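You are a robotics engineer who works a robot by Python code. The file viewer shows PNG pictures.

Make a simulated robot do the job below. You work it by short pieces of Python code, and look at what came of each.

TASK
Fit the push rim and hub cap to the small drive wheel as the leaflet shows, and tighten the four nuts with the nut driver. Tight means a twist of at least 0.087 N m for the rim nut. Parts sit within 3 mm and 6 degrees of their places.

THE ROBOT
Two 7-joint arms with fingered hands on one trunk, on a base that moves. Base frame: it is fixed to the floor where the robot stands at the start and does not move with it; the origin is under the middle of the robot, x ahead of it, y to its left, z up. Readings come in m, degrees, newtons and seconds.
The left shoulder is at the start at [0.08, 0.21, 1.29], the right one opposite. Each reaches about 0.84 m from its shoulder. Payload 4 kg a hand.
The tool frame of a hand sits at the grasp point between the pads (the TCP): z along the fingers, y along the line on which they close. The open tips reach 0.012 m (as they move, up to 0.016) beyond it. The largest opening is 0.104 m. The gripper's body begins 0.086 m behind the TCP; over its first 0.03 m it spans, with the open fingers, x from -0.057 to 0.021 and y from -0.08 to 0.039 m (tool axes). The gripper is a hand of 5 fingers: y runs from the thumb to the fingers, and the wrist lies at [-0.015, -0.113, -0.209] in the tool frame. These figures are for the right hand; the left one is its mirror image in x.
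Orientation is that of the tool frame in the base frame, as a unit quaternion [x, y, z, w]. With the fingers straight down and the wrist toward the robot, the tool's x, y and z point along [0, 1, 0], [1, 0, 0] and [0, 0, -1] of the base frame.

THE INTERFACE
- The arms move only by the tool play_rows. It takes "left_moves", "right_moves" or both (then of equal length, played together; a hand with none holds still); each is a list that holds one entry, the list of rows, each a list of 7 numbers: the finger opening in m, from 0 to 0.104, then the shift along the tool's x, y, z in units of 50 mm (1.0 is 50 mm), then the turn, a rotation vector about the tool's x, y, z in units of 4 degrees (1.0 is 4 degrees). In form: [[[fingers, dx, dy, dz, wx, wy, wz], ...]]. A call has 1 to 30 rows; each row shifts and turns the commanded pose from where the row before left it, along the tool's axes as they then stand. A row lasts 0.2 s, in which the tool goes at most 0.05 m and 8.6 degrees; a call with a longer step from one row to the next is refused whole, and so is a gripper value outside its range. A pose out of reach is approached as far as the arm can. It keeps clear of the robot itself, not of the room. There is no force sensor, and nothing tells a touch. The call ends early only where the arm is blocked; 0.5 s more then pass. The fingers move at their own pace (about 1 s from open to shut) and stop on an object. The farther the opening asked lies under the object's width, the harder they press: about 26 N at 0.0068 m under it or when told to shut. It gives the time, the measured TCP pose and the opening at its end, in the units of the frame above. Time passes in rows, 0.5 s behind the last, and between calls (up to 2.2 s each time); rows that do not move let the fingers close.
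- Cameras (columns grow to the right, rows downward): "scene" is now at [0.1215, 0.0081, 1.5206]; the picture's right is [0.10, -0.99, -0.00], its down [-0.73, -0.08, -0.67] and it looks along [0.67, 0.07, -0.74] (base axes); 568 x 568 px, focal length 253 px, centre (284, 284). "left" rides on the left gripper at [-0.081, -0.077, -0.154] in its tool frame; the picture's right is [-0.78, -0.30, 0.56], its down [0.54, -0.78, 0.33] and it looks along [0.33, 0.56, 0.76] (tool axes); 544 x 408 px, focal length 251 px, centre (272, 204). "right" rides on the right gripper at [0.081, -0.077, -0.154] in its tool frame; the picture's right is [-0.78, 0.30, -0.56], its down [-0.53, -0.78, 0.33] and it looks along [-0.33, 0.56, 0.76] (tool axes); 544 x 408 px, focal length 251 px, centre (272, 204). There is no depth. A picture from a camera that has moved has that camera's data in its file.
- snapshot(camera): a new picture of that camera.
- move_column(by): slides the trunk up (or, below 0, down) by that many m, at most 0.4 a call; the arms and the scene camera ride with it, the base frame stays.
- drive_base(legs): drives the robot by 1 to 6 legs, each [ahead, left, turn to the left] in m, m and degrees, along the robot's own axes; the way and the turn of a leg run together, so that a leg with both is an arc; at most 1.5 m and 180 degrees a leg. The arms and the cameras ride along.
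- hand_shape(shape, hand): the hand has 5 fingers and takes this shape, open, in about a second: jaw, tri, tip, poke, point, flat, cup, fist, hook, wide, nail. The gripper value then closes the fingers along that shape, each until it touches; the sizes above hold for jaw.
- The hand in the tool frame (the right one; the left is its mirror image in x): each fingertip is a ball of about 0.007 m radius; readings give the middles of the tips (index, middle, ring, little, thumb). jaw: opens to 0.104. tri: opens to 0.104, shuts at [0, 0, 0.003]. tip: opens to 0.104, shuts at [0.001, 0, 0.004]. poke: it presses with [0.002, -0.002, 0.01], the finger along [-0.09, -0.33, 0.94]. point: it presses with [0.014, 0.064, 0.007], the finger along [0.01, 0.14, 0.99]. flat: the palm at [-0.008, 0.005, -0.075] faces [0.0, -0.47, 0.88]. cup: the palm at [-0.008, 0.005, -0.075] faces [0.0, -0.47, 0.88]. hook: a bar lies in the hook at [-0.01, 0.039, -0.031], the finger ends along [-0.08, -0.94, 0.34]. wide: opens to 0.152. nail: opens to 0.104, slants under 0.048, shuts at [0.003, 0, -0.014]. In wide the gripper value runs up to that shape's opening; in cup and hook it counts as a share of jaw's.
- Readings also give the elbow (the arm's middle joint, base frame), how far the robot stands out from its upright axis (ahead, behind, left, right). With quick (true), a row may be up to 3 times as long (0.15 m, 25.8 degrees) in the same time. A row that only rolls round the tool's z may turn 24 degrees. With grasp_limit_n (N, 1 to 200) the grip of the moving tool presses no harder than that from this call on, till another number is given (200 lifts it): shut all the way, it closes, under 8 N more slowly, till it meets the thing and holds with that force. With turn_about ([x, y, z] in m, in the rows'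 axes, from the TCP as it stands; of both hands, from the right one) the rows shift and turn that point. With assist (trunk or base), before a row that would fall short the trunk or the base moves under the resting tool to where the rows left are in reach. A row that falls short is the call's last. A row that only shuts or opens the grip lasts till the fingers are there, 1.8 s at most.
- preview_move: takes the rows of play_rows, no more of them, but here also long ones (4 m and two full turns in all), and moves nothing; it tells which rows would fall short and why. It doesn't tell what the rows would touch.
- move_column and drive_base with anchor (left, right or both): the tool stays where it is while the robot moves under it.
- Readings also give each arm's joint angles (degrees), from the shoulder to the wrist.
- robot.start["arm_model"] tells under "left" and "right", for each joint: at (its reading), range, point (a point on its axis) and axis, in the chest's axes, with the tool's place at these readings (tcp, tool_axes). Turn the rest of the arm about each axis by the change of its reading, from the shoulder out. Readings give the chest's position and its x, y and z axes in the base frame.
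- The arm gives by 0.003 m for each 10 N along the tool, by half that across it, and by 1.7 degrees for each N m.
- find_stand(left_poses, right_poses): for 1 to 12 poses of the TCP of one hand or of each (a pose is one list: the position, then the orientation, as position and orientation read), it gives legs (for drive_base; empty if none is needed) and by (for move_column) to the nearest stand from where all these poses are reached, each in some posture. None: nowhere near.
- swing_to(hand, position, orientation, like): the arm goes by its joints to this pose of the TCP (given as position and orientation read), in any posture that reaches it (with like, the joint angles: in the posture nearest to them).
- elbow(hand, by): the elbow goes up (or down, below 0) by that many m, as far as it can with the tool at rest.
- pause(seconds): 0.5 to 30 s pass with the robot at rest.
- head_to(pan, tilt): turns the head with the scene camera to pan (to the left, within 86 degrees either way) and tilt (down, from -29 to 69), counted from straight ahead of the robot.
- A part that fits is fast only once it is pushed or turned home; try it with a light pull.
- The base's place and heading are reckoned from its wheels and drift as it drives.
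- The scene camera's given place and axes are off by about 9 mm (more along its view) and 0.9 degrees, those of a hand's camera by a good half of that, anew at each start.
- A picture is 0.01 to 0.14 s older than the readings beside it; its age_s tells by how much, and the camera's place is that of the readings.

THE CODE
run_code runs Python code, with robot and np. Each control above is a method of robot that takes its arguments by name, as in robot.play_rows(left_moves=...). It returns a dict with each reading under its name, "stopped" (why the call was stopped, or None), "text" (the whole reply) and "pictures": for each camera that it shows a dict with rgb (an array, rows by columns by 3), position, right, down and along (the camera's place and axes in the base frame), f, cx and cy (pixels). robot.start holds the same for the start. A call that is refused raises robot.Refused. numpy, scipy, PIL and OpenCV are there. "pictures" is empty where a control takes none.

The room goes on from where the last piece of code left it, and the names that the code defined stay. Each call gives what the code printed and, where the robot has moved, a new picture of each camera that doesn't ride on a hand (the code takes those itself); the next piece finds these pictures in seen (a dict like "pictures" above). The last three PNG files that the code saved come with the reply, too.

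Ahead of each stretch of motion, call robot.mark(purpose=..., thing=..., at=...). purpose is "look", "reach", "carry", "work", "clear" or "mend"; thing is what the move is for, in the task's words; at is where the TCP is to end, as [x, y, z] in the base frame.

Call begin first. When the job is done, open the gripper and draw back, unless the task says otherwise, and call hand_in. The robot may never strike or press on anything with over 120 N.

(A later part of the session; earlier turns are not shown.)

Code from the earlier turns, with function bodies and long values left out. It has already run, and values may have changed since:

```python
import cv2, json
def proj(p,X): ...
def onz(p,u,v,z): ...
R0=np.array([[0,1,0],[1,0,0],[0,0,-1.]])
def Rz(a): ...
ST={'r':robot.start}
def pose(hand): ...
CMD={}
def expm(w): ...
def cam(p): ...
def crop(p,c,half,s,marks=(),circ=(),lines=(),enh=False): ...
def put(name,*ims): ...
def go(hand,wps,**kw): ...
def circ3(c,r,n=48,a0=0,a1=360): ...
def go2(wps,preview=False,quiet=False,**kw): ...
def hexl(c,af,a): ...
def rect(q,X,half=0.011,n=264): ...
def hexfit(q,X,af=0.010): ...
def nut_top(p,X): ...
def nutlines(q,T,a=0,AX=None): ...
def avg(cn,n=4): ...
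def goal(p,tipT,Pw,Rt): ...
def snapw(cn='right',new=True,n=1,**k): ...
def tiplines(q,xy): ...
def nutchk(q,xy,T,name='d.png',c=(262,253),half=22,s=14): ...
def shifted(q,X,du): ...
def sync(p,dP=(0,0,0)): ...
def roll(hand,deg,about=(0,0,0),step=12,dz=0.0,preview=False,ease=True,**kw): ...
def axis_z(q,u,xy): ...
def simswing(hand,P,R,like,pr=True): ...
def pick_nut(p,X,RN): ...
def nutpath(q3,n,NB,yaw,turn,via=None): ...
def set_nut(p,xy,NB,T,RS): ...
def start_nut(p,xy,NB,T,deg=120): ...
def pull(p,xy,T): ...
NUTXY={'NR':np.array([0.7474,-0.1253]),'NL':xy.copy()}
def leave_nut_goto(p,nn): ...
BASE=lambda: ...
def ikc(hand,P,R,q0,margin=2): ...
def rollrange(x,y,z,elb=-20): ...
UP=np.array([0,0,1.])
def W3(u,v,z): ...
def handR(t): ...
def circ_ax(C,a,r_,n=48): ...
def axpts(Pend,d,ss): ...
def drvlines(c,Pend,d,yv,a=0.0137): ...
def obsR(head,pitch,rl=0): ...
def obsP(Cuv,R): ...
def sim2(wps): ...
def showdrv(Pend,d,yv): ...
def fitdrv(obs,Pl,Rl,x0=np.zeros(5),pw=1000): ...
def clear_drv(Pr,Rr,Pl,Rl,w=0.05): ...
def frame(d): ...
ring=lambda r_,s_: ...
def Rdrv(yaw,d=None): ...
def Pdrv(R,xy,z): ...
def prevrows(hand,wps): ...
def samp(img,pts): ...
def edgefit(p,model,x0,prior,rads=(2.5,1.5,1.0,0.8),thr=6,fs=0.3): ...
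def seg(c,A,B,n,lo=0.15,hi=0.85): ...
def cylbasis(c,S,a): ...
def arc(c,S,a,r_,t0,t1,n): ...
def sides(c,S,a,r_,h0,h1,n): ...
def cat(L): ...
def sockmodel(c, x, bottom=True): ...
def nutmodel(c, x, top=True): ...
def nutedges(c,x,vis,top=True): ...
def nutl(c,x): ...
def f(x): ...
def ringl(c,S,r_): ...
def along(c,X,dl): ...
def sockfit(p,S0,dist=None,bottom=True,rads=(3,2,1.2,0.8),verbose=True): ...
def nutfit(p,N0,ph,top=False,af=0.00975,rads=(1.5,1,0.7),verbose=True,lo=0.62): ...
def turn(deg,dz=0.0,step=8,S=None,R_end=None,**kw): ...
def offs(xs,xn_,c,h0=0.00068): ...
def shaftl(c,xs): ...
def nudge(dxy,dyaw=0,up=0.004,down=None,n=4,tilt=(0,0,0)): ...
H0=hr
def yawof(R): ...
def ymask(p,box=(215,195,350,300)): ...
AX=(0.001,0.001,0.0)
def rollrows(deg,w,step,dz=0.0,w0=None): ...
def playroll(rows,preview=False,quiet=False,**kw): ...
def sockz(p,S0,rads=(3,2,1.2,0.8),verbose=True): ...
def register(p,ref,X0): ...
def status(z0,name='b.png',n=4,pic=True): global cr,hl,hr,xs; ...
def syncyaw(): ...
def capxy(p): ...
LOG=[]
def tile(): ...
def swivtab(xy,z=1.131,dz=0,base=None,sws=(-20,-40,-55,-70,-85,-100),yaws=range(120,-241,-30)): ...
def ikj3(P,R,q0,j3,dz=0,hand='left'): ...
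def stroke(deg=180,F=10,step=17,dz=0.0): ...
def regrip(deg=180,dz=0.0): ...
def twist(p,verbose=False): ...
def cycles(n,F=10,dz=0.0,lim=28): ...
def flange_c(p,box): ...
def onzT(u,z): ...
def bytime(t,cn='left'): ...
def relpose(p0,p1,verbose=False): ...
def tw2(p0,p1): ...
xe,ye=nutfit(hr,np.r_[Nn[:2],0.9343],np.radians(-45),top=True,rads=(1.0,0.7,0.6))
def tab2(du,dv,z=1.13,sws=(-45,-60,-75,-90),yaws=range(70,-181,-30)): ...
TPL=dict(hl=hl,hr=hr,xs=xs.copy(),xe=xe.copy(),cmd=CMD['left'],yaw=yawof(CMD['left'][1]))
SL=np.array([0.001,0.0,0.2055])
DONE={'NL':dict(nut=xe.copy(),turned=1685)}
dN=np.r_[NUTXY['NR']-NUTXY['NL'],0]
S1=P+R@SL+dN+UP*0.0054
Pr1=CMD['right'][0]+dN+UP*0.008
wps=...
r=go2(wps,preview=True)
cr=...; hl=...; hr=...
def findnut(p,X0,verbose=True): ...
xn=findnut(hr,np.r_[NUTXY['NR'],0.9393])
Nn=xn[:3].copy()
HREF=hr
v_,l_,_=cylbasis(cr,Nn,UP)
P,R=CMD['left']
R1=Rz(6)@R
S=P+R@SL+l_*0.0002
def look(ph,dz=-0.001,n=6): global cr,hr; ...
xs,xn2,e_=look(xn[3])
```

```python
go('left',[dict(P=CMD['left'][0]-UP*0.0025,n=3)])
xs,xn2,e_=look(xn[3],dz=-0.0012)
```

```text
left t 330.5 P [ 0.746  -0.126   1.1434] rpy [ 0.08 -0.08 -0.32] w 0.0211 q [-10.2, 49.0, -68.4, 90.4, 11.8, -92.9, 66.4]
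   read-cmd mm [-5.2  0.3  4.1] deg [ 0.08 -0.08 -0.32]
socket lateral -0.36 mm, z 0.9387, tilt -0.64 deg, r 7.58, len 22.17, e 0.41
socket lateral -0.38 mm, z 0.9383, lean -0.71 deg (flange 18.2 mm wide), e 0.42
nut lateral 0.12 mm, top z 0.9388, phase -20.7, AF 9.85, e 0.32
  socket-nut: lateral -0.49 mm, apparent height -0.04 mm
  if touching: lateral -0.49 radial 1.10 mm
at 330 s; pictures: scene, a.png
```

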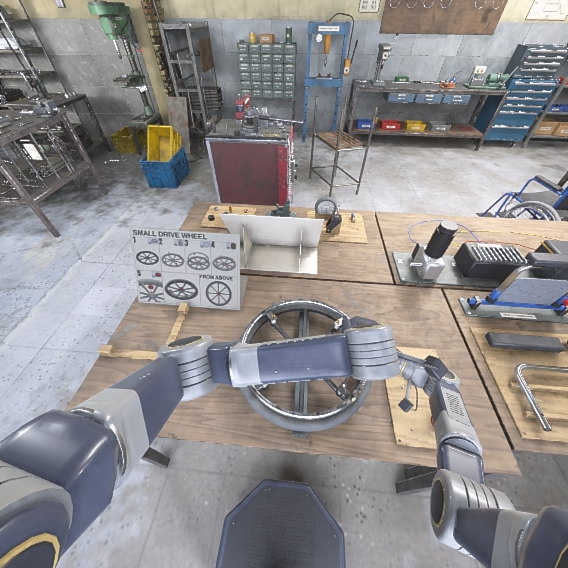

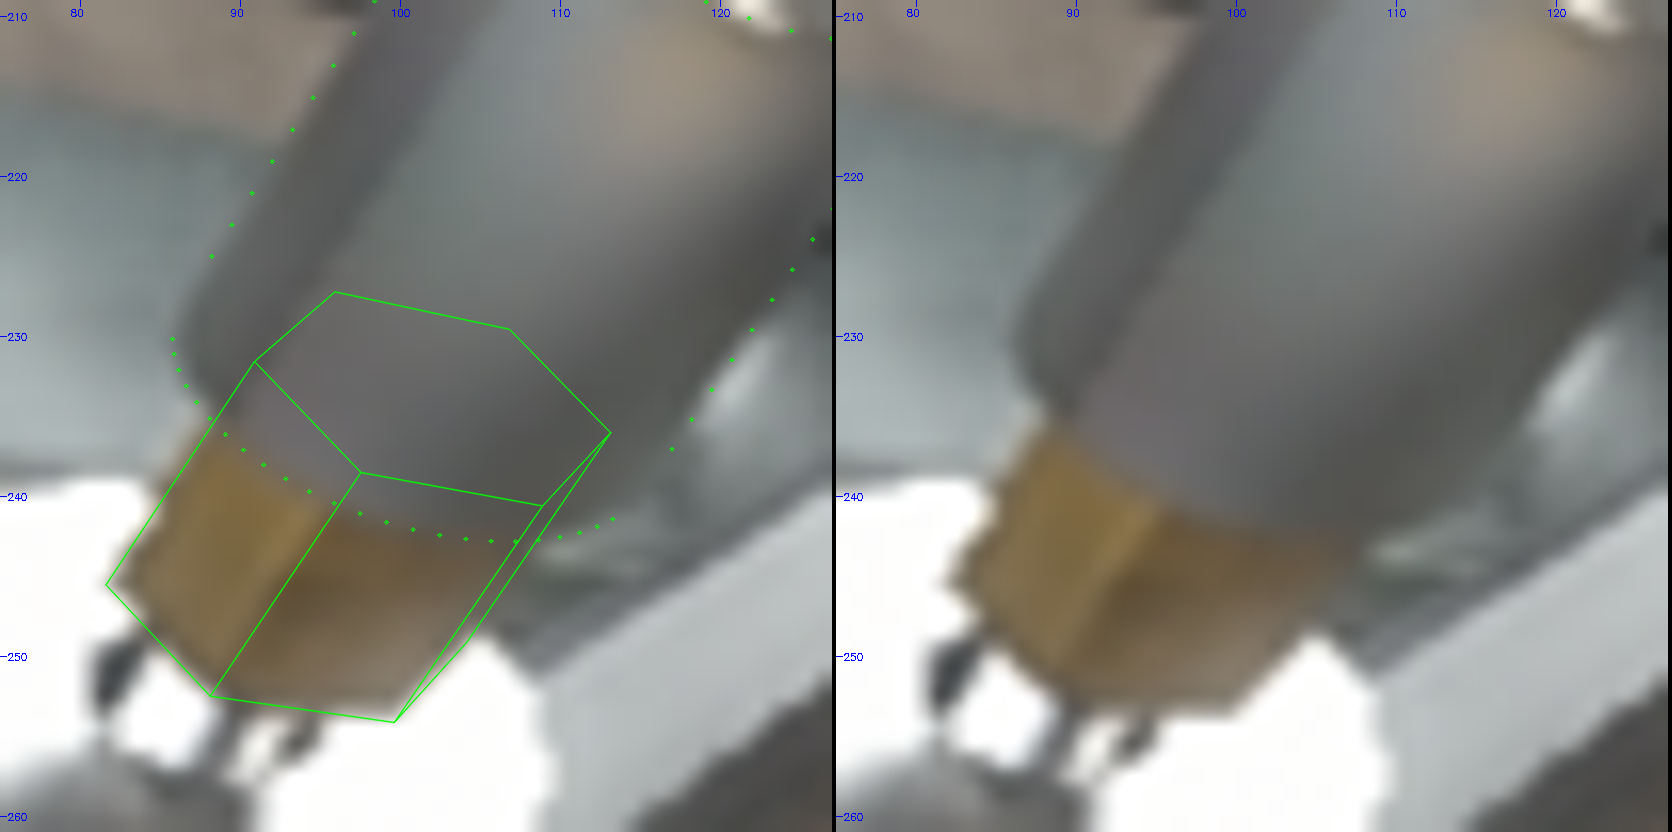

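```python
def nudge(dxy,dyaw=0,up=0.004,down=None,n=4,tilt=(0,0,0)):
    P,R=CMD['left'];R1=expm(np.array(tilt,float))@Rz(dyaw)@R;S=P+R@SL;P1=S+np.r_[dxy[:2],0]-R1@SL
    return go('left',[dict(P=P+UP*up,n=2),dict(P=P1+UP*up,R=R1,n=1),dict(P=P1+UP*(up-(up if down is None else down)),n=n)])
nudge(-e_,1.0,up=0.0052,down=0.0045)
xs,xn2,e_=look(xn[3],dz=-0.0012)
```

```text
left t 332.2 P [ 0.7472 -0.1266  1.1432] rpy [0.08 0.08 0.49] w 0.021 q [-10.7, 49.1, -68.0, 89.8, 11.6, -93.3, 66.8]
   read-cmd mm [-4.7 -1.2  3.2] deg [ 0.08  0.08 -0.51]
socket lateral -0.53 mm, z 0.9399, tilt -0.15 deg, r 7.45, len 22.49, e 0.45
socket lateral -0.51 mm, z 0.9403, lean 0.00 deg (flange 25.2 mm wide), e 0.31
nut lateral 0.20 mm, top z 0.9388, phase -20.4, AF 9.85, e 0.28
  socket-nut: lateral -0.73 mm, apparent height 1.15 mm
  if touching: lateral -0.73 radial -0.71 mm
at 332 s; pictures: scene, a.png
```

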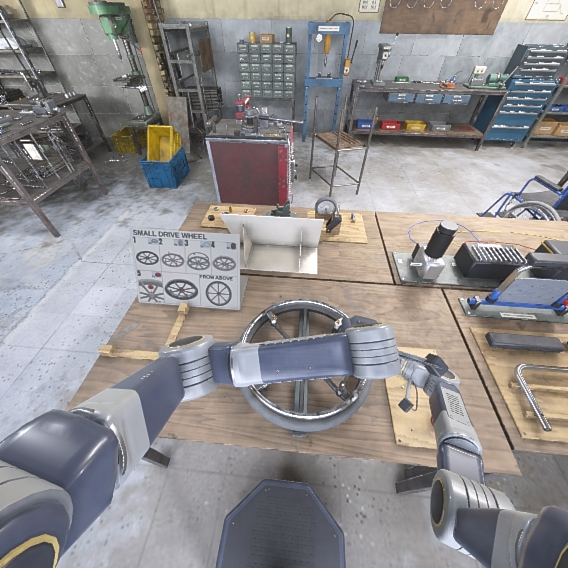

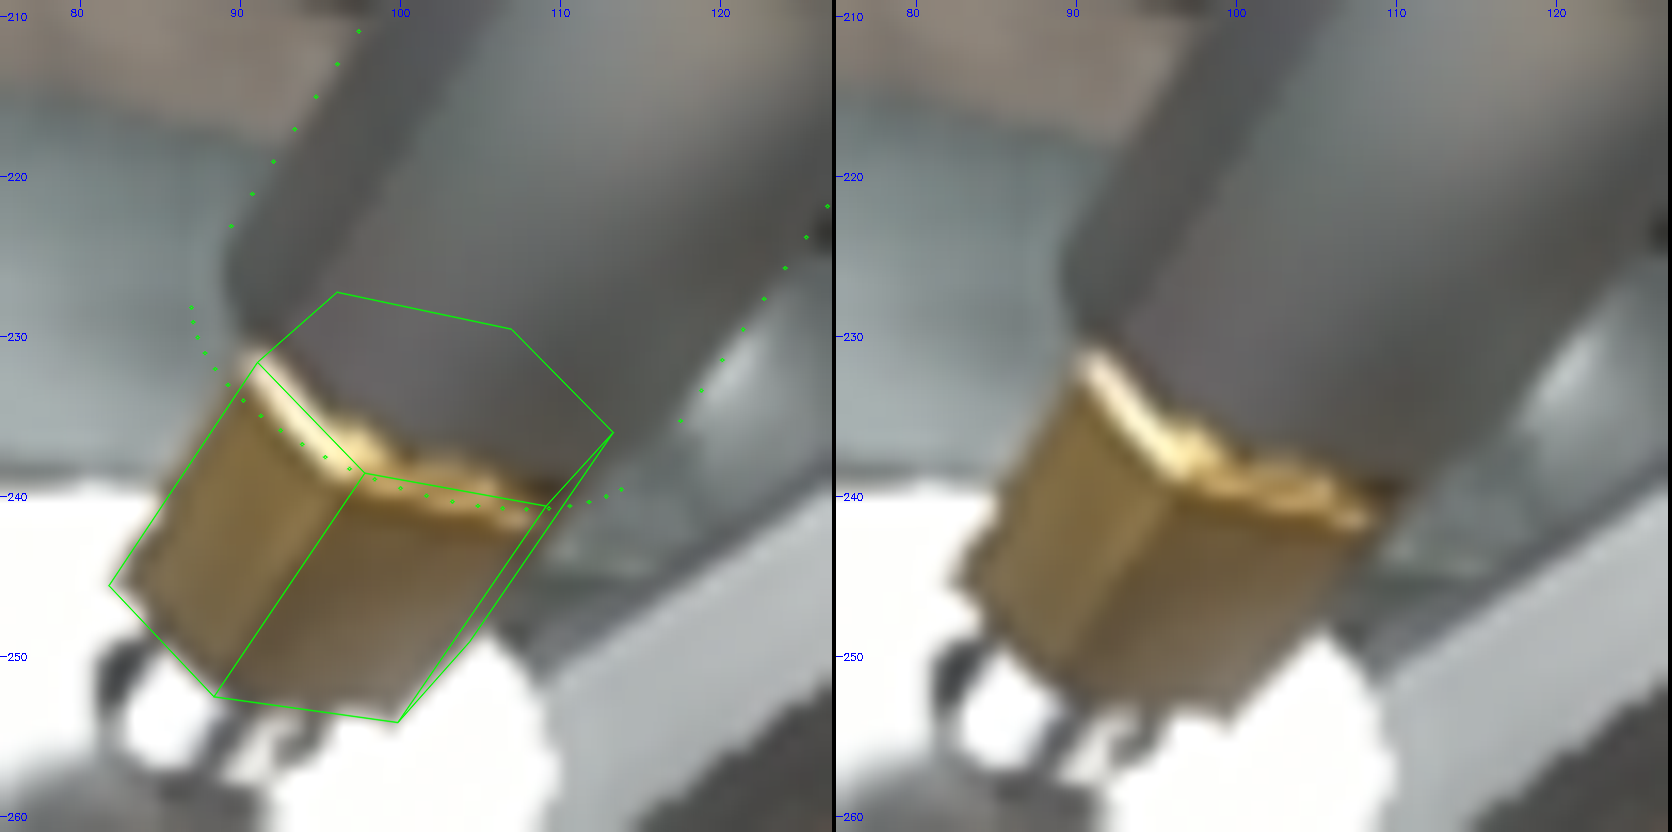

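```python
xs,y=sockz(hr,Nn+UP*0.0027,rads=(1.5,1,0.8));xs2,y2=sockfit(hr,xs[:3],rads=(0.7,0.6));e_=offs(xs,xn2,cr)
hl=avg('left',6)
put('a.png',crop(hr,proj(cr,Nn+UP*0.008),(36,40),10,circ=[(a,0.1) for a in sockmodel(cr,xs)[0]]))
put('b.png',crop(hl,(345,270),(24,16),16),crop(TPL['hl'],(345,270),(24,16),16))
print(flange_c(hl,(296,235,340,295))[0],flange_c(TPL['hl'],(296,235,340,295))[0],capxy(hl),capxy(TPL['hl']),ST['r']['left_fingertips'])
```

```text
socket lateral -0.53 mm, z 0.9405, lean 0.00 deg (flange 22.8 mm wide), e 0.34
socket lateral -0.04 mm, z 0.9403, tilt -0.11 deg, r 7.45, len 22.30, e 0.40
  if touching: lateral -0.73 radial -1.54 mm
[316.2273 263.472 ] [317.7121 263.0286] (array([264.8069, 243.5568]), np.int32(1427)) (array([265.1299, 243.7762]), np.int32(1405)) [[-0.0087, 0.0173, 0.0041], [0.0093, 0.0156, 0.0044], [0.0247, -0.0056, -0.0663], [0.0369, -0.0058, -0.07], [-0.0016, -0.0213, 0.0036]]
at 332 s; pictures: a.png, b.png
```

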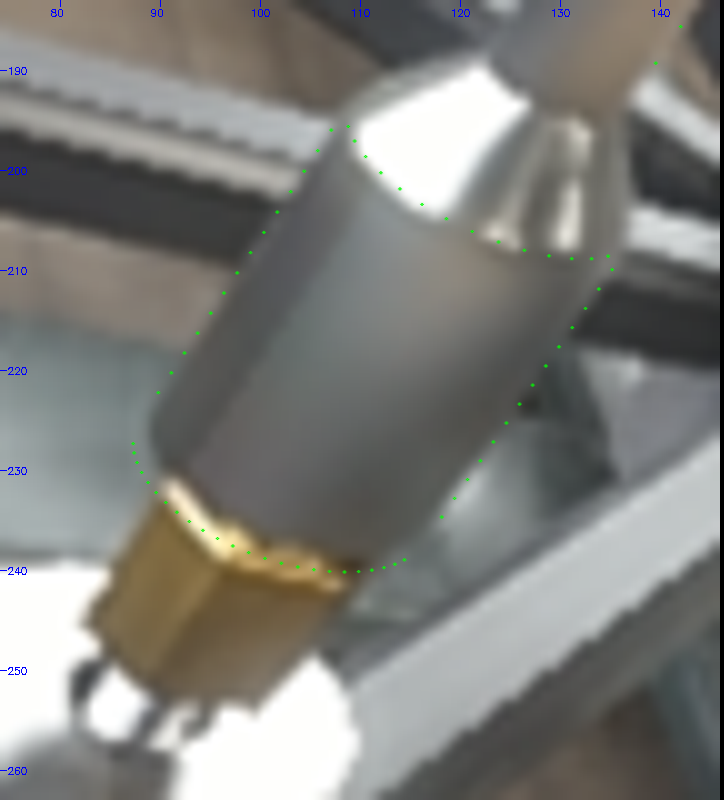

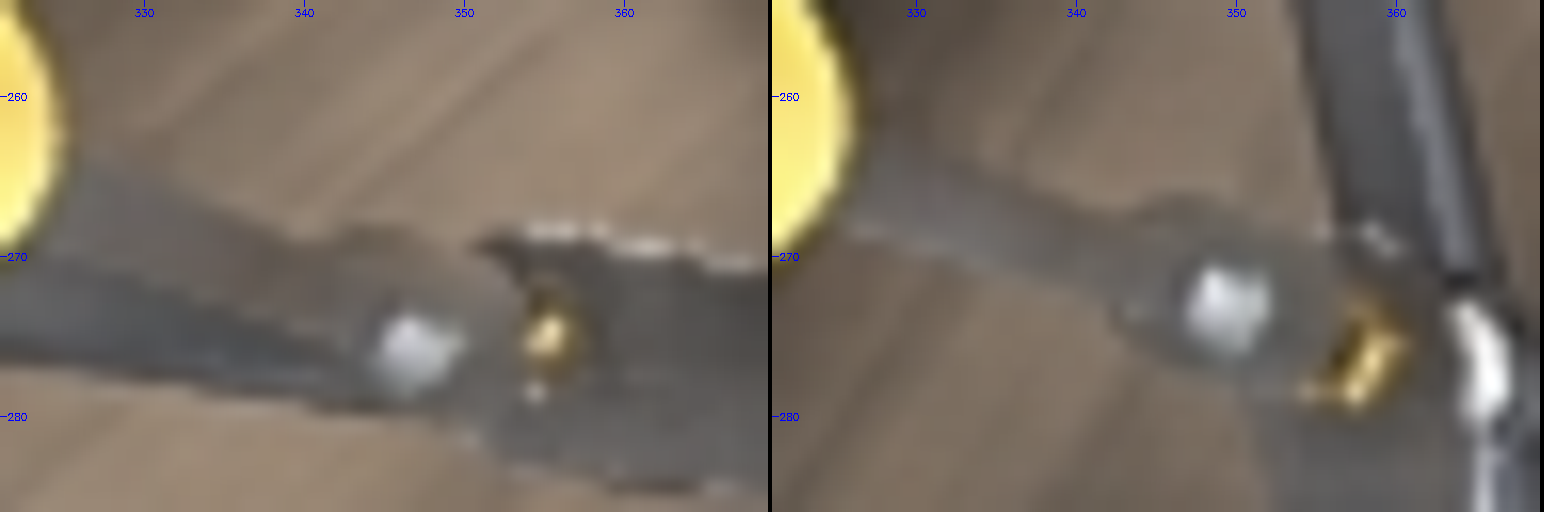

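```python
d_=CMD['left'][1]@(onzT((349.0,277.0),0.205)-onzT((352.6,275.2),0.205));print('left camera: lateral %.2f radial %.2f'%(d_@l_*1e3,d_@v_*1e3))
d_=onzT((349.0,277.0),0.205)-onzT((351.3,274.4),0.205);print('pivot in tool',d_)
q1=register(dict(bytime(330.5,'right')),HREF,Nn)
# shift of the socket's upper part between the two contacts
u0=proj(cr,Nn+UP*0.026).astype(int);g=lambda q:cv2.GaussianBlur(q['rgb'].astype(np.float32).mean(-1),(0,0),0.8)
m=np.zeros((408,544),np.uint8);cv2.circle(m,(int(u0[0])-1,int(u0[1])+1),11,1,-1)
M=np.array([[1,0,2.],[0,1,-2.5]],np.float32);cc,M=cv2.findTransformECC(g(hr),g(q1),np.array([[1,0,-2.],[0,1,2.5]],np.float32),cv2.MOTION_TRANSLATION,(3,80,1e-6),np.ones((408,544),np.uint8)*0+cv2.dilate(m,np.ones((5,5),np.uint8)),1);print(cc,-M[:,2])
X0=Nn+UP*0.026;J=np.stack([(proj(cr,X0+d*1e-3)-proj(cr,X0)) for d in(l_,v_)],1);print('moved by lateral, radial',np.linalg.solve(J,-M[:,2]))
```

```text
left camera: lateral -1.49 radial -5.60
pivot in tool [ 0.0047 -0.0017  0.    ]
0.9279645792907951 [ 1.7802 -2.2803]
moved by lateral, radial [ 0.0968 -3.488 ]
at 332 s; pictures: none, as the robot has not moved
```

```python
P,R=CMD['left'];d_=l_*0.00045+v_*0.0027;ZC=P[2]+0.0025   # command height at which the socket meets the nut
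go('left',[dict(P=P+UP*0.005,n=2),dict(P=P+UP*0.005+d_,n=2),dict(P=P+UP*0.0038+d_,n=2)],grasp_limit_n=26)
def track(p,q,X0,guess=(0,0)):
    """shift of the socket's shoulder from picture q to p, in pixels"""
    u0=proj(cam(p),X0+UP*0.026)+guess;m=np.zeros((408,544),np.uint8);cv2.circle(m,(int(u0[0]),int(u0[1])),13,1,-1)
    cc,M=cv2.findTransformECC(g(q),g(p),np.array([[1,0,guess[0]],[0,1,guess[1]]],np.float32),cv2.MOTION_TRANSLATION,(3,80,1e-6),m,1);return M[:,2],cc
hr=register(avg('right',6),HREF,Nn);hl=avg('left',4)
sh,cc=track(hr,q1,Nn,(1,-2));J=np.stack([(proj(cr,X0+d*1e-3)-proj(cr,X0)) for d in(l_,UP)],1);print(sh,cc,'since first contact: lateral, apparent height',np.linalg.solve(J,sh))
xs,y=sockz(hr,Nn+UP*0.002,rads=(2,1,0.8))
put('a.png',crop(hr,proj(cr,Nn+UP*0.008),(36,40),10,circ=[(a,0.1) for a in sockmodel(cr,xs)[0]]),crop(hl,(345,270),(24,16),16))
```

```text
left t 333.6 P [ 0.746  -0.1283  1.1457] rpy [0.33 0.32 0.57] w 0.02 q [-11.3, 49.4, -67.6, 89.7, 11.8, -93.9, 66.9]
   read-cmd mm [-5.7 -0.2  1.9] deg [ 0.32  0.33 -0.43]
[-1.3839 -1.9998] 0.9452835373670061 since first contact: lateral, apparent height [-1.1017  0.6648]
socket lateral 1.00 mm, z 0.9407, lean 0.00 deg (flange 20.5 mm wide), e 0.34
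at 334 s; pictures: scene, a.png
```

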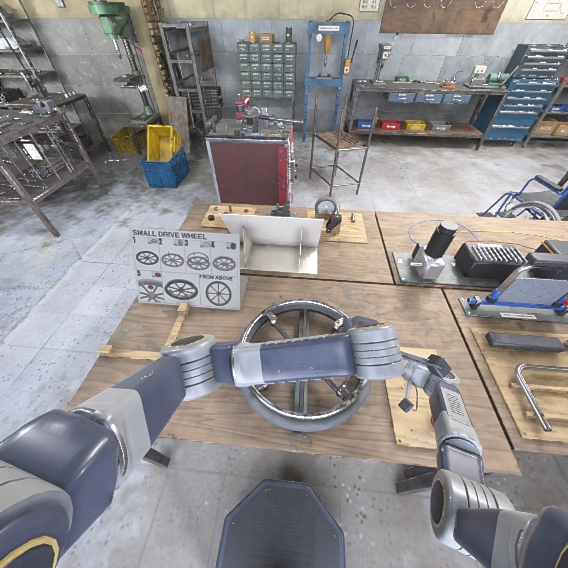

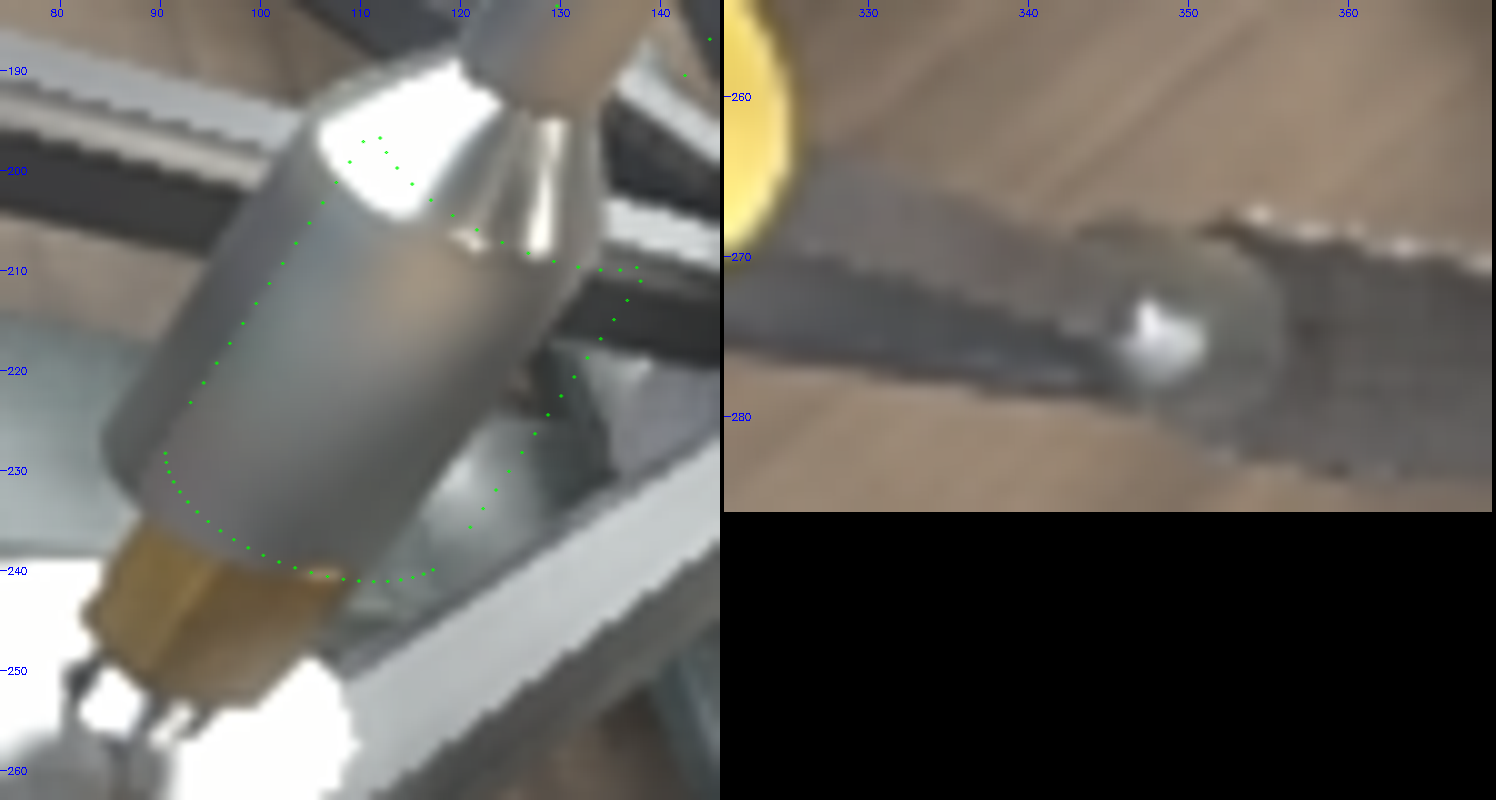

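```python
def look(ph,guess=None,n=6,pic='a.png'):
    """socket found by a coarse search on its sides and shoulder, then refined"""
    global hr,cr
    hr=register(avg('right',n),HREF,Nn);cr=cam(hr);img=cv2.GaussianBlur(hr['rgb'].astype(np.float32),(0,0),0.6);best=[]
    for a in np.arange(-40,41,3)*1e-4:
        for b in np.arange(-60,61,3)*1e-4:
            S0=Nn+l_*a+UP*(b+(guess or 0));P_,N_=cat(sides(cr,S0,UP,0.00753,0.002,0.021,16)+[arc(cr,S0+UP*0.0222,UP,0.00753,-65,65,12),arc(cr,S0,UP,0.00753,-80,80,16)])
            gg=np.linalg.norm(samp(img,P_+0.6*N_)-samp(img,P_-0.6*N_),axis=-1);best.append((np.sqrt(np.minimum(gg,40)).mean(),S0))
    S0=max(best,key=lambda t:t[0])[1]
    xs,y=sockfit(hr,S0,rads=(0.8,0.7),verbose=False);xn_,yn=nutfit(hr,Nn,ph,verbose=False,rads=(1,0.7))
    put(pic,crop(hr,proj(cr,Nn+UP*0.005),(34,36),11,lines=nutl(cr,xn_),circ=[(a,0.1) for a in sockmodel(cr,xs)[0]]),crop(hr,proj(cr,Nn+UP*0.005),(34,36),11))
    print('  socket-nut: lateral %.2f mm, apparent height %.2f mm, r %.2f, tilt %.2f; nut phase %.1f, dl %.2f dz %.2f'%((xs[:3]-xn_[:3])@l_*1e3,(xs[2]-xn_[2])*1e3,xs[5]*1e3,np.degrees(y[2]),np.degrees(xn_[3]),yn[0]*1e3,yn[1]*1e3));return xs,xn_,offs(xs,xn_,cr)
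xs,xn2,e_=look(xn[3],pic='b.png')
lat=e_@l_
P,R=CMD['left'];d_=-l_*lat-v_*0.0012
go('left',[dict(P=P+d_+UP*0.0005,n=2),dict(P=P+d_-UP*0.0028,n=3)])
xs,xn2,e_=look(xn[3])
```

```text
socket-nut: lateral -1.77 mm, apparent height 0.85 mm, r 7.69, tilt 0.08; nut phase -22.9, dl 0.04 dz -0.16
  if touching: lateral -1.77 radial -0.27 mm
left t 334.9 P [ 0.7485 -0.1274  1.1421] rpy [0.33 0.32 0.49] w 0.0198 q [-11.2, 49.1, -67.7, 89.2, 11.6, -93.1, 66.8]
   read-cmd mm [-5.2 -0.   1.1] deg [ 0.32  0.33 -0.51]
  socket-nut: lateral 0.25 mm, apparent height -2.21 mm, r 7.57, tilt 0.01; nut phase -21.7, dl 0.12 dz -0.09
  if touching: lateral 0.25 radial 4.42 mm
at 335 s; pictures: scene, b.png, a.png
```

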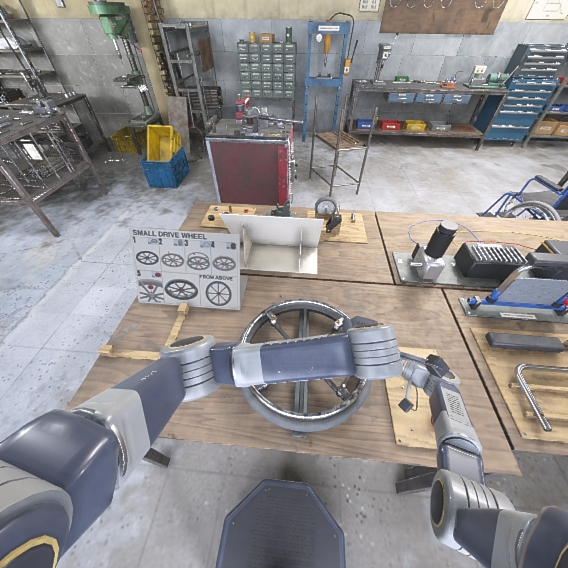

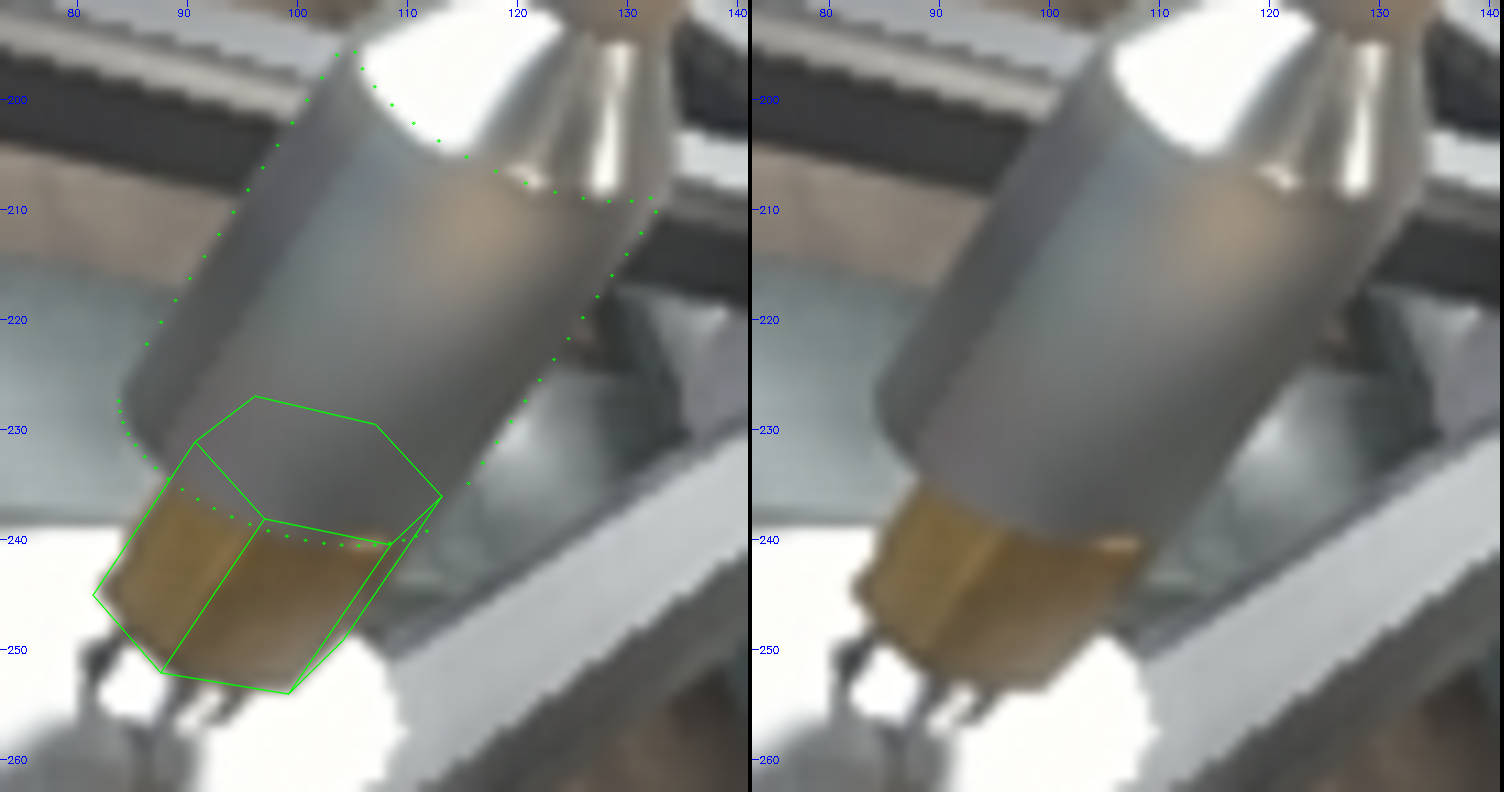

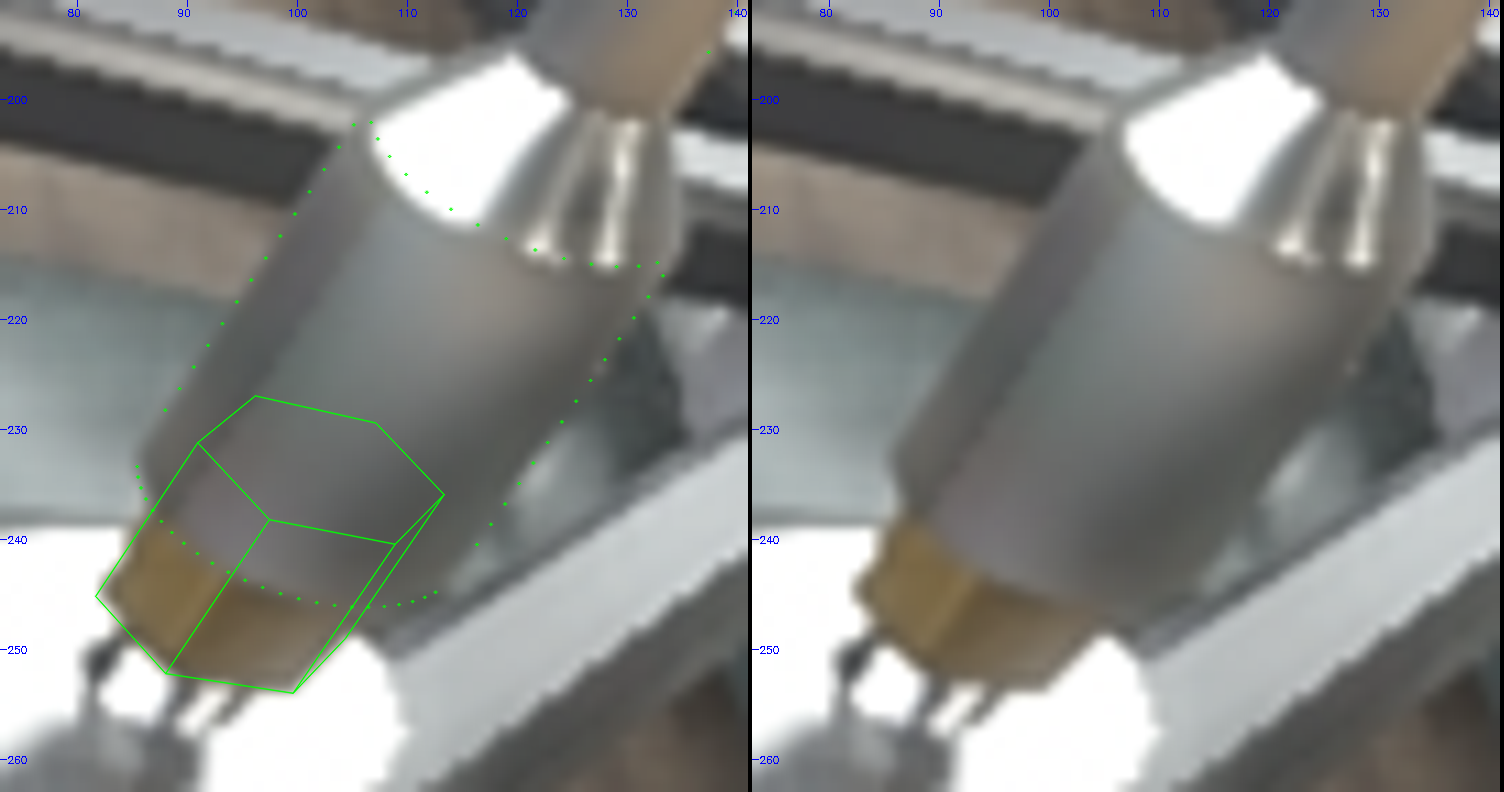

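```python
hl=avg('left',6)
def sockpx(p,guess=(349,274)):
    g_=cv2.GaussianBlur(p['rgb'].astype(np.float32).min(-1),(0,0),1.0);x0,y0=int(guess[0])-5,int(guess[1])-5;w=g_[y0:y0+11,x0:x0+11];w=np.clip(w-(w.max()*0.6+np.median(w)*0.4),0,None)
    yy,xx=np.mgrid[:11,:11];return np.array([(w*xx).sum()/w.sum()+x0+.5,(w*yy).sum()/w.sum()+y0+.5])
s0,s1=sockpx(TPL['hl']),sockpx(hl);d_=onzT(s1,0.18)-onzT(s0,0.18);print(s0,s1,d_)
P,R=CMD['left'];dsh=R@d_*0.205/0.18
go('left',[dict(P=P-UP*0.004+dsh*0.3,n=2),dict(P=P-UP*0.009+dsh,n=3)])
xs=np.r_[Nn[:2],0.928];status(0.928)
```

```text
[349.3909 272.9841] [348.2785 274.968 ] [ 0.0026 -0.0016  0.    ]
left t 336.3 P [ 0.7453 -0.1238  1.1329] rpy [0.33 0.32 0.57] w 0.0197 q [-10.2, 47.6, -68.6, 89.5, 10.5, -92.2, 66.9]
   read-cmd mm [-6.5  0.7  0.9] deg [ 0.32  0.33 -0.43]
socket lateral 0.26 mm, z 0.9275, lean -0.82 deg (flange 24.5 mm wide), e 0.22
  shift [-0.3 -0.2] [[265.1, 243.2], [317.8, 261.6]] [[-0.0093, 0.0181, 0.0044], [0.0093, 0.0156, 0.0044]] [-0.0016, -0.0211, 0.0032] elbow [0.58 0.04 1.25]
at 336 s; pictures: scene, b.png
```

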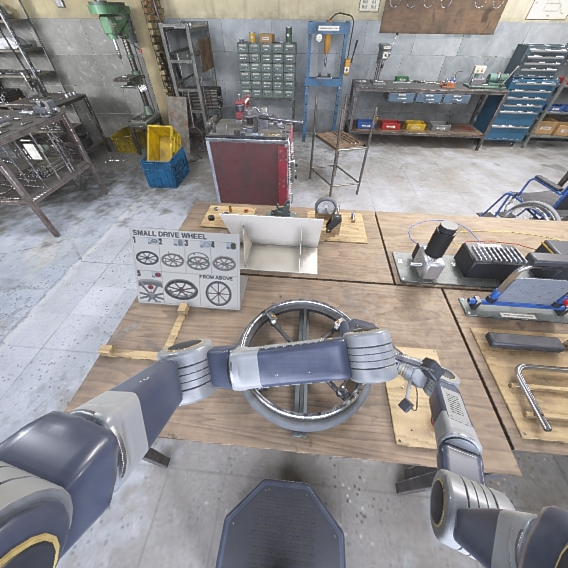

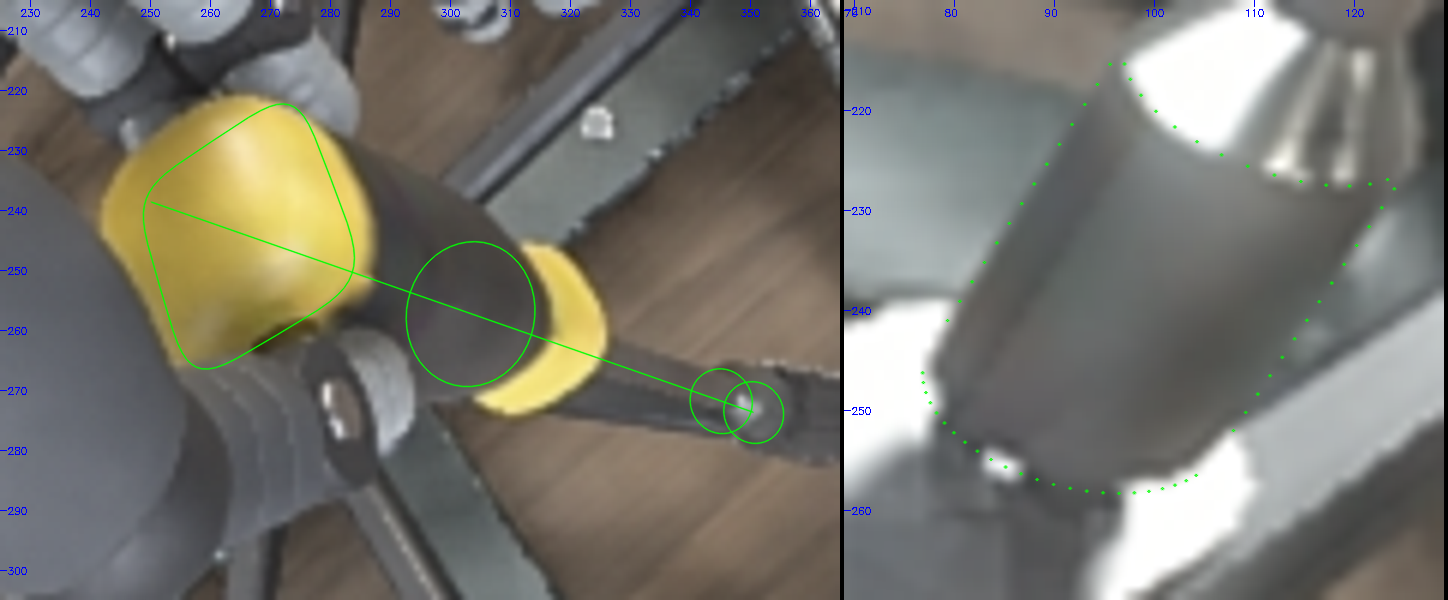

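```python
c0=cam(HREF)
for z_ in(0.9227,0.9237,0.9247): print(z_,np.round(proj(c0,np.r_[Nn[:2],z_]),1))
put('a.png',crop(HREF,(90,248),(20,16),20,lines=[proj(c0,circ3(np.r_[Nn[:2],0.9237],0.004,30))]),crop(H0,(100,237),(20,16),20,lines=[proj(cam(H0),circ3(np.r_[DONE['NL']['nut'][:2],0.9237],0.004,30))]))
def twist(p,verbose=False):
    try:
        m,s_=ymask(p);k,lab,st,ce=cv2.connectedComponentsWithStats(m);i=1+st[1:,4].argmax()
        pts=np.argwhere(lab==i)[:,::-1].astype(np.int32);hull=np.zeros_like(m);cv2.fillConvexPoly(hull,cv2.convexHull(pts),1)
        cc=np.argwhere(hull)[:,::-1].mean(0)+.5
        g_=p['rgb'][...,:2].astype(np.float32).mean(-1);gm=np.where(hull>0,g_,0).astype(np.float32);cl_=cv2.morphologyEx(gm,cv2.MORPH_CLOSE,cv2.getStructuringElement(cv2.MORPH_ELLIPSE,(9,9)))
        bh=(cl_-gm)/(cl_+20)*(cv2.erode(hull,np.ones((2,2),np.uint8))>0);yy,xx=np.mgrid[:408,:544];bh=bh*((xx-cc[0]-13)**2+(yy-cc[1]+12)**2<100)
        b=cv2.GaussianBlur(bh,(0,0),1.5);y_,x_=np.unravel_index(b.argmax(),b.shape)
        if b.max()<0.06: return 999.
        w=np.clip(bh-0.08,0,None)*((xx-x_)**2+(yy-y_)**2<64);h=np.array([(w*xx).sum(),(w*yy).sum()])/w.sum()+.5
        Hh=onzT(h,-0.011);Cc=onzT(cc,-0.016);a=np.degrees(np.arctan2((Hh-Cc)[1],-(Hh-Cc)[0]))
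        if verbose: print('hole',np.round(h,1),'cap',np.round(cc,1),'angle %.1f dark %.2f'%(a,b.max()))
        return a if np.isfinite(a) else 999.
    except Exception as e:
        return 999.
print([round(twist(bytime(t_))) for t_ in(262.2,266.1,270.4,274.3,279.0,295.6,299.4,303.7,307.5,311.8)])
TURNED=[0.0];LOG.clear()
r=playroll(rollrows(55,0.0,14));TURNED[0]+=55;syncyaw()
rows=[[0.020,0,0,0,0,0,0],[0.03,0,0,0,0,0,0],[0.056,0,0,0.04,0,0,0]]+rollrows(-90,0.056,20)
if playroll(rows,preview=True): playroll(rows);syncyaw();status(0.9262);twist(hl,True)
```

```text
0.9227 [ 87.7 255.1]
0.9237 [ 88.6 253.8]
0.9247 [ 89.5 252.5]
[42, 36, 35, 40, 41, 41, 37, 999, 999, 999]
left t 337.9 P [ 0.7456 -0.1238  1.1321] rpy [ -0.14  -0.07 -54.25] w 0.0197 q [7.5, 52.7, -74.8, 88.9, 48.2, -64.4, 5.3]
   read-cmd mm [-5.8 -0.5  0.1] deg [-0.14  0.07 -0.25]
every row is in reach
left t 340.8 P [ 0.7482 -0.1235  1.1314] rpy [ 0.1   0.05 35.59] w 0.0569 q [-26.0, 51.4, -59.9, 74.9, 5.9, -110.3, 96.2]
   read-cmd mm [-4.4  1.4  1.4] deg [ 0.05  0.1  -0.16]
socket lateral 0.28 mm, z 0.9270, lean -0.05 deg (flange 19.8 mm wide), e 0.33
  shift [-1.1 -0.1] [[262.8, 242.7], [316.4, 261.2]] [[-0.0091, 0.035, 0.004], [0.0083, 0.0353, 0.0044]] [-0.0002, -0.0359, 0.0031] elbow [ 0.58 -0.03  1.26]
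hole [275. 229.] cap [262.4 242.9] angle 32.3 dark 0.17
at 341 s; pictures: scene, a.png, b.png
```

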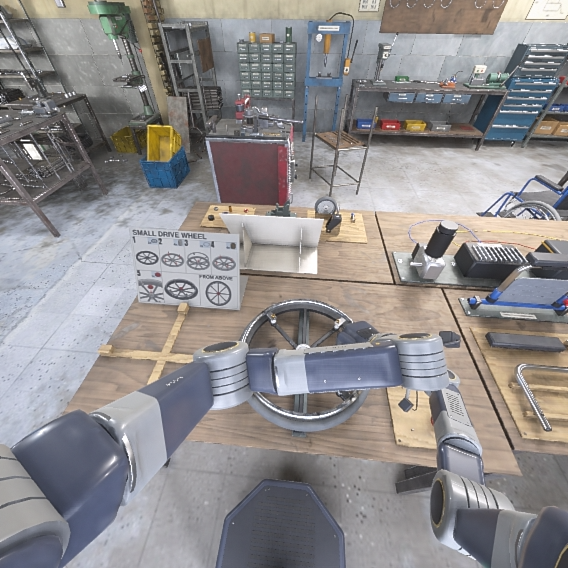

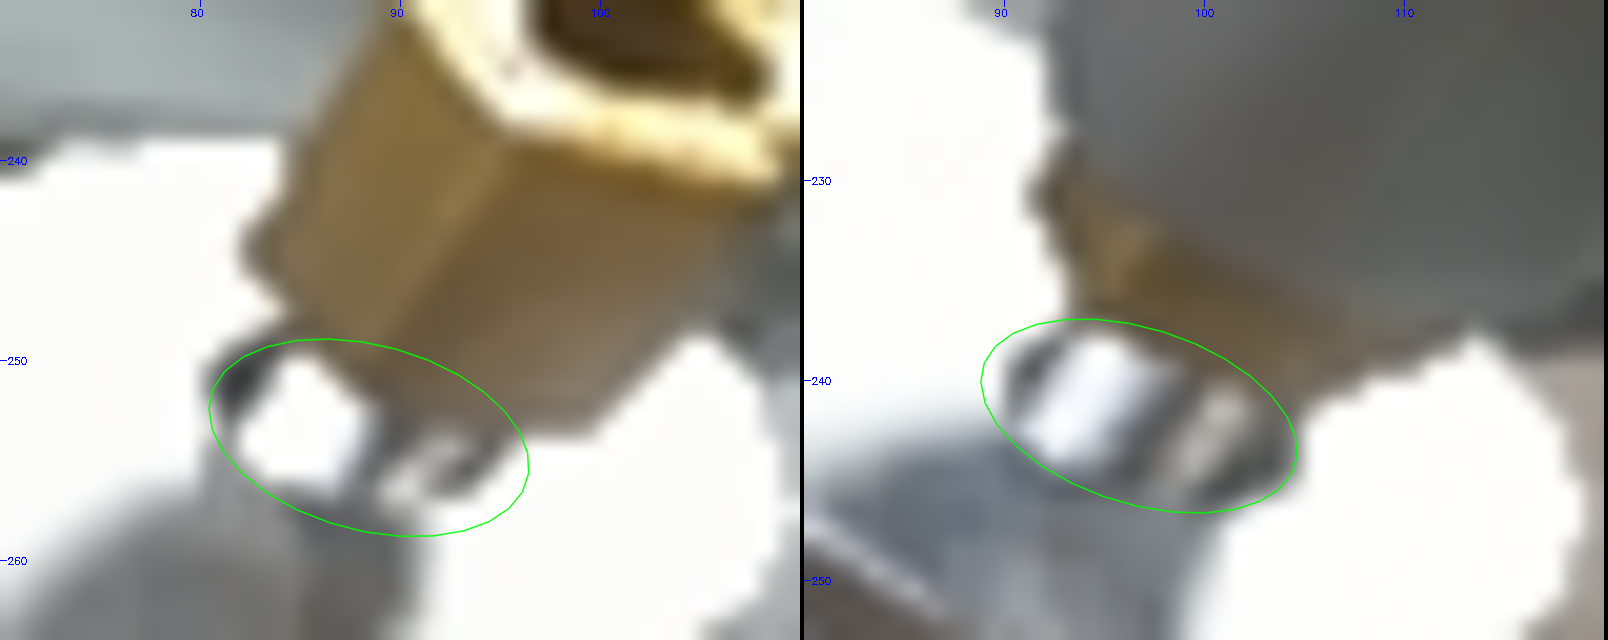

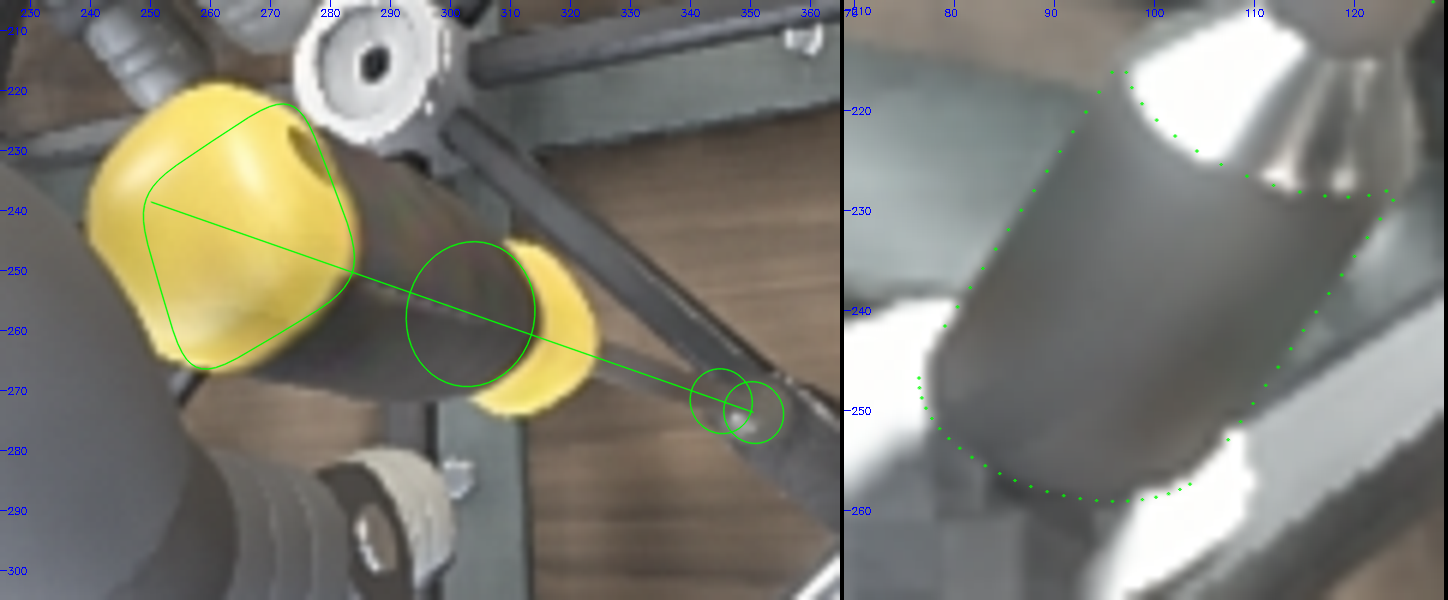

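```python
ZL=[(55,xs[2])]
def stroke(deg=180,F=10,step=17,dz=0.0,close=True):
    fwd=([[0.0,0,0,0,0,0,0]] if close else [])+rollrows(deg,0.0,step,dz=dz)
    r=robot.preview_move(left_moves=[fwd],turn_about=list(AX))
    if 'every row' not in r['text']: raise Exception(r['text'].split('\n')[0])
    r=playroll(fwd,grasp_limit_n=F,quiet=True);TURNED[0]+=deg;rep_()
    if 'out of reach' in r['text'] or r['stopped']: raise Exception('short')
def regrip(deg=180,dz=0.0,dx=(0,0)):
    back=[[0.056,dx[0]/0.05,dx[1]/0.05,dz/0.05,0,0,0]]+rollrows(-deg,0.056,22)
    r=robot.preview_move(left_moves=[back],turn_about=list(AX))
    if 'every row' not in r['text']: raise Exception(r['text'].split('\n')[0])
    CMD['left']=(CMD['left'][0]+CMD['left'][1]@[dx[0],dx[1],0],CMD['left'][1])
    r=playroll(back,quiet=True);rep_();ZL.append((TURNED[0],xs[2]))
    c_,a_=capxy(hl)
    if np.abs(c_-[263,242]).max()>4.5 or 'out of reach' in r['text'] or r['stopped']: raise Exception('handle off centre %s'%c_)
def rep_():
    global hr,hl,cr,xs
    syncyaw();hr=register(avg('right',3),HREF,Nn);hl=avg('left',2);cr=cam(hr)
    xs,y=sockz(hr,np.r_[Nn[:2]+l_[:2]*0.0002,xs[2]-0.0001],rads=(1.3,1,0.8),verbose=False);s=ST['r'];LOG.append(tile())
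    print('t %.0f turned %.0f yaw %.1f w %.3f | z %.4f lat %.1f | cap %s twist %.0f thumb x %.1f | q %s'%(s['t'],TURNED[0],yawof(pose('left')[1]),s['left_width'],xs[2],y[0]*1e3,np.round(capxy(hl)[0],1),twist(hl),s['left_fingertips'][4][0]*1e3,np.round(s['left_joint angles']).astype(int)))
def sheet():
    L=LOG[-12:];put('b.png',*L[:6][::1][:5] if 0 else L[:4]);
    if len(L)>4: put('c.png',*L[4:8])
    if len(L)>8: put('a.png',*L[8:])
def cycles(n,F=10,dz=0.0,lim=22):
    for i in range(n):
        a0=twist(hl);stroke(F=F);a1=twist(hl)
        if a1>900 or a0>900 or a1-a0>lim or a1>56: print('LAG');return True
        regrip(dz=dz)
    return False
LOG.clear()
try: cycles(6,dz=0.0003)
finally: sheet()
```

```text
t 345 turned 235 yaw -144.6 w 0.026 | z 0.9267 lat 0.1 | cap [264.1 243.8] twist 33 thumb x -0.8 | q [ -18   70  -68   36   97  -97 -106]
t 349 turned 235 yaw 35.9 w 0.055 | z 0.9264 lat 0.1 | cap [262.3 241.3] twist 24 thumb x -0.7 | q [ -26   52  -61   75    7 -110   97]
t 354 turned 415 yaw -144.5 w 0.024 | z 0.9262 lat 0.2 | cap [264.1 244.2] twist 28 thumb x 0.0 | q [ -18   71  -69   36   98  -96 -106]
t 358 turned 415 yaw 35.6 w 0.056 | z 0.9259 lat 0.1 | cap [262.6 241.2] twist 33 thumb x 0.0 | q [ -25   53  -64   75    9 -110   99]
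t 362 turned 595 yaw -144.7 w 0.024 | z 0.9258 lat 0.0 | cap [264.4 244.7] twist 39 thumb x -1.5 | q [ -18   71  -72   36  100  -96 -106]
t 366 turned 595 yaw 35.7 w 0.057 | z 0.9254 lat 0.0 | cap [263.  241.5] twist 30 thumb x 0.1 | q [ -24   54  -65   75   11 -110   99]
t 370 turned 775 yaw -144.5 w 0.023 | z 0.9252 lat -0.1 | cap [264.5 245.2] twist 30 thumb x -0.4 | q [ -18   71  -71   36  100  -96 -106]
t 374 turned 775 yaw 35.5 w 0.057 | z 0.9249 lat 0.1 | cap [263.2 241.2] twist 32 thumb x 0.4 | q [ -24   54  -65   75   11 -110  100]
t 378 turned 955 yaw -144.6 w 0.026 | z 0.9247 lat -0.6 | cap [264.6 245.6] twist 37 thumb x -0.4 | q [ -17   72  -73   36  102  -96 -106]
t 382 turned 955 yaw 35.5 w 0.056 | z 0.9241 lat -0.5 | cap [262.3 240.9] twist 29 thumb x -0.1 | q [ -24   54  -66   75   11 -110  100]
t 386 turned 1135 yaw -144.4 w 0.026 | z 0.9242 lat -0.7 | cap [263.6 243.2] twist 32 thumb x 0.5 | q [ -18   71  -72   36  100  -96 -106]
t 390 turned 1135 yaw 35.7 w 0.056 | z 0.9238 lat -0.7 | cap [261.9 243.1] twist 37 thumb x -0.2 | q [ -24   54  -65   75   11 -109  100]
at 390 s; pictures: scene, b.png, c.png, a.png
```

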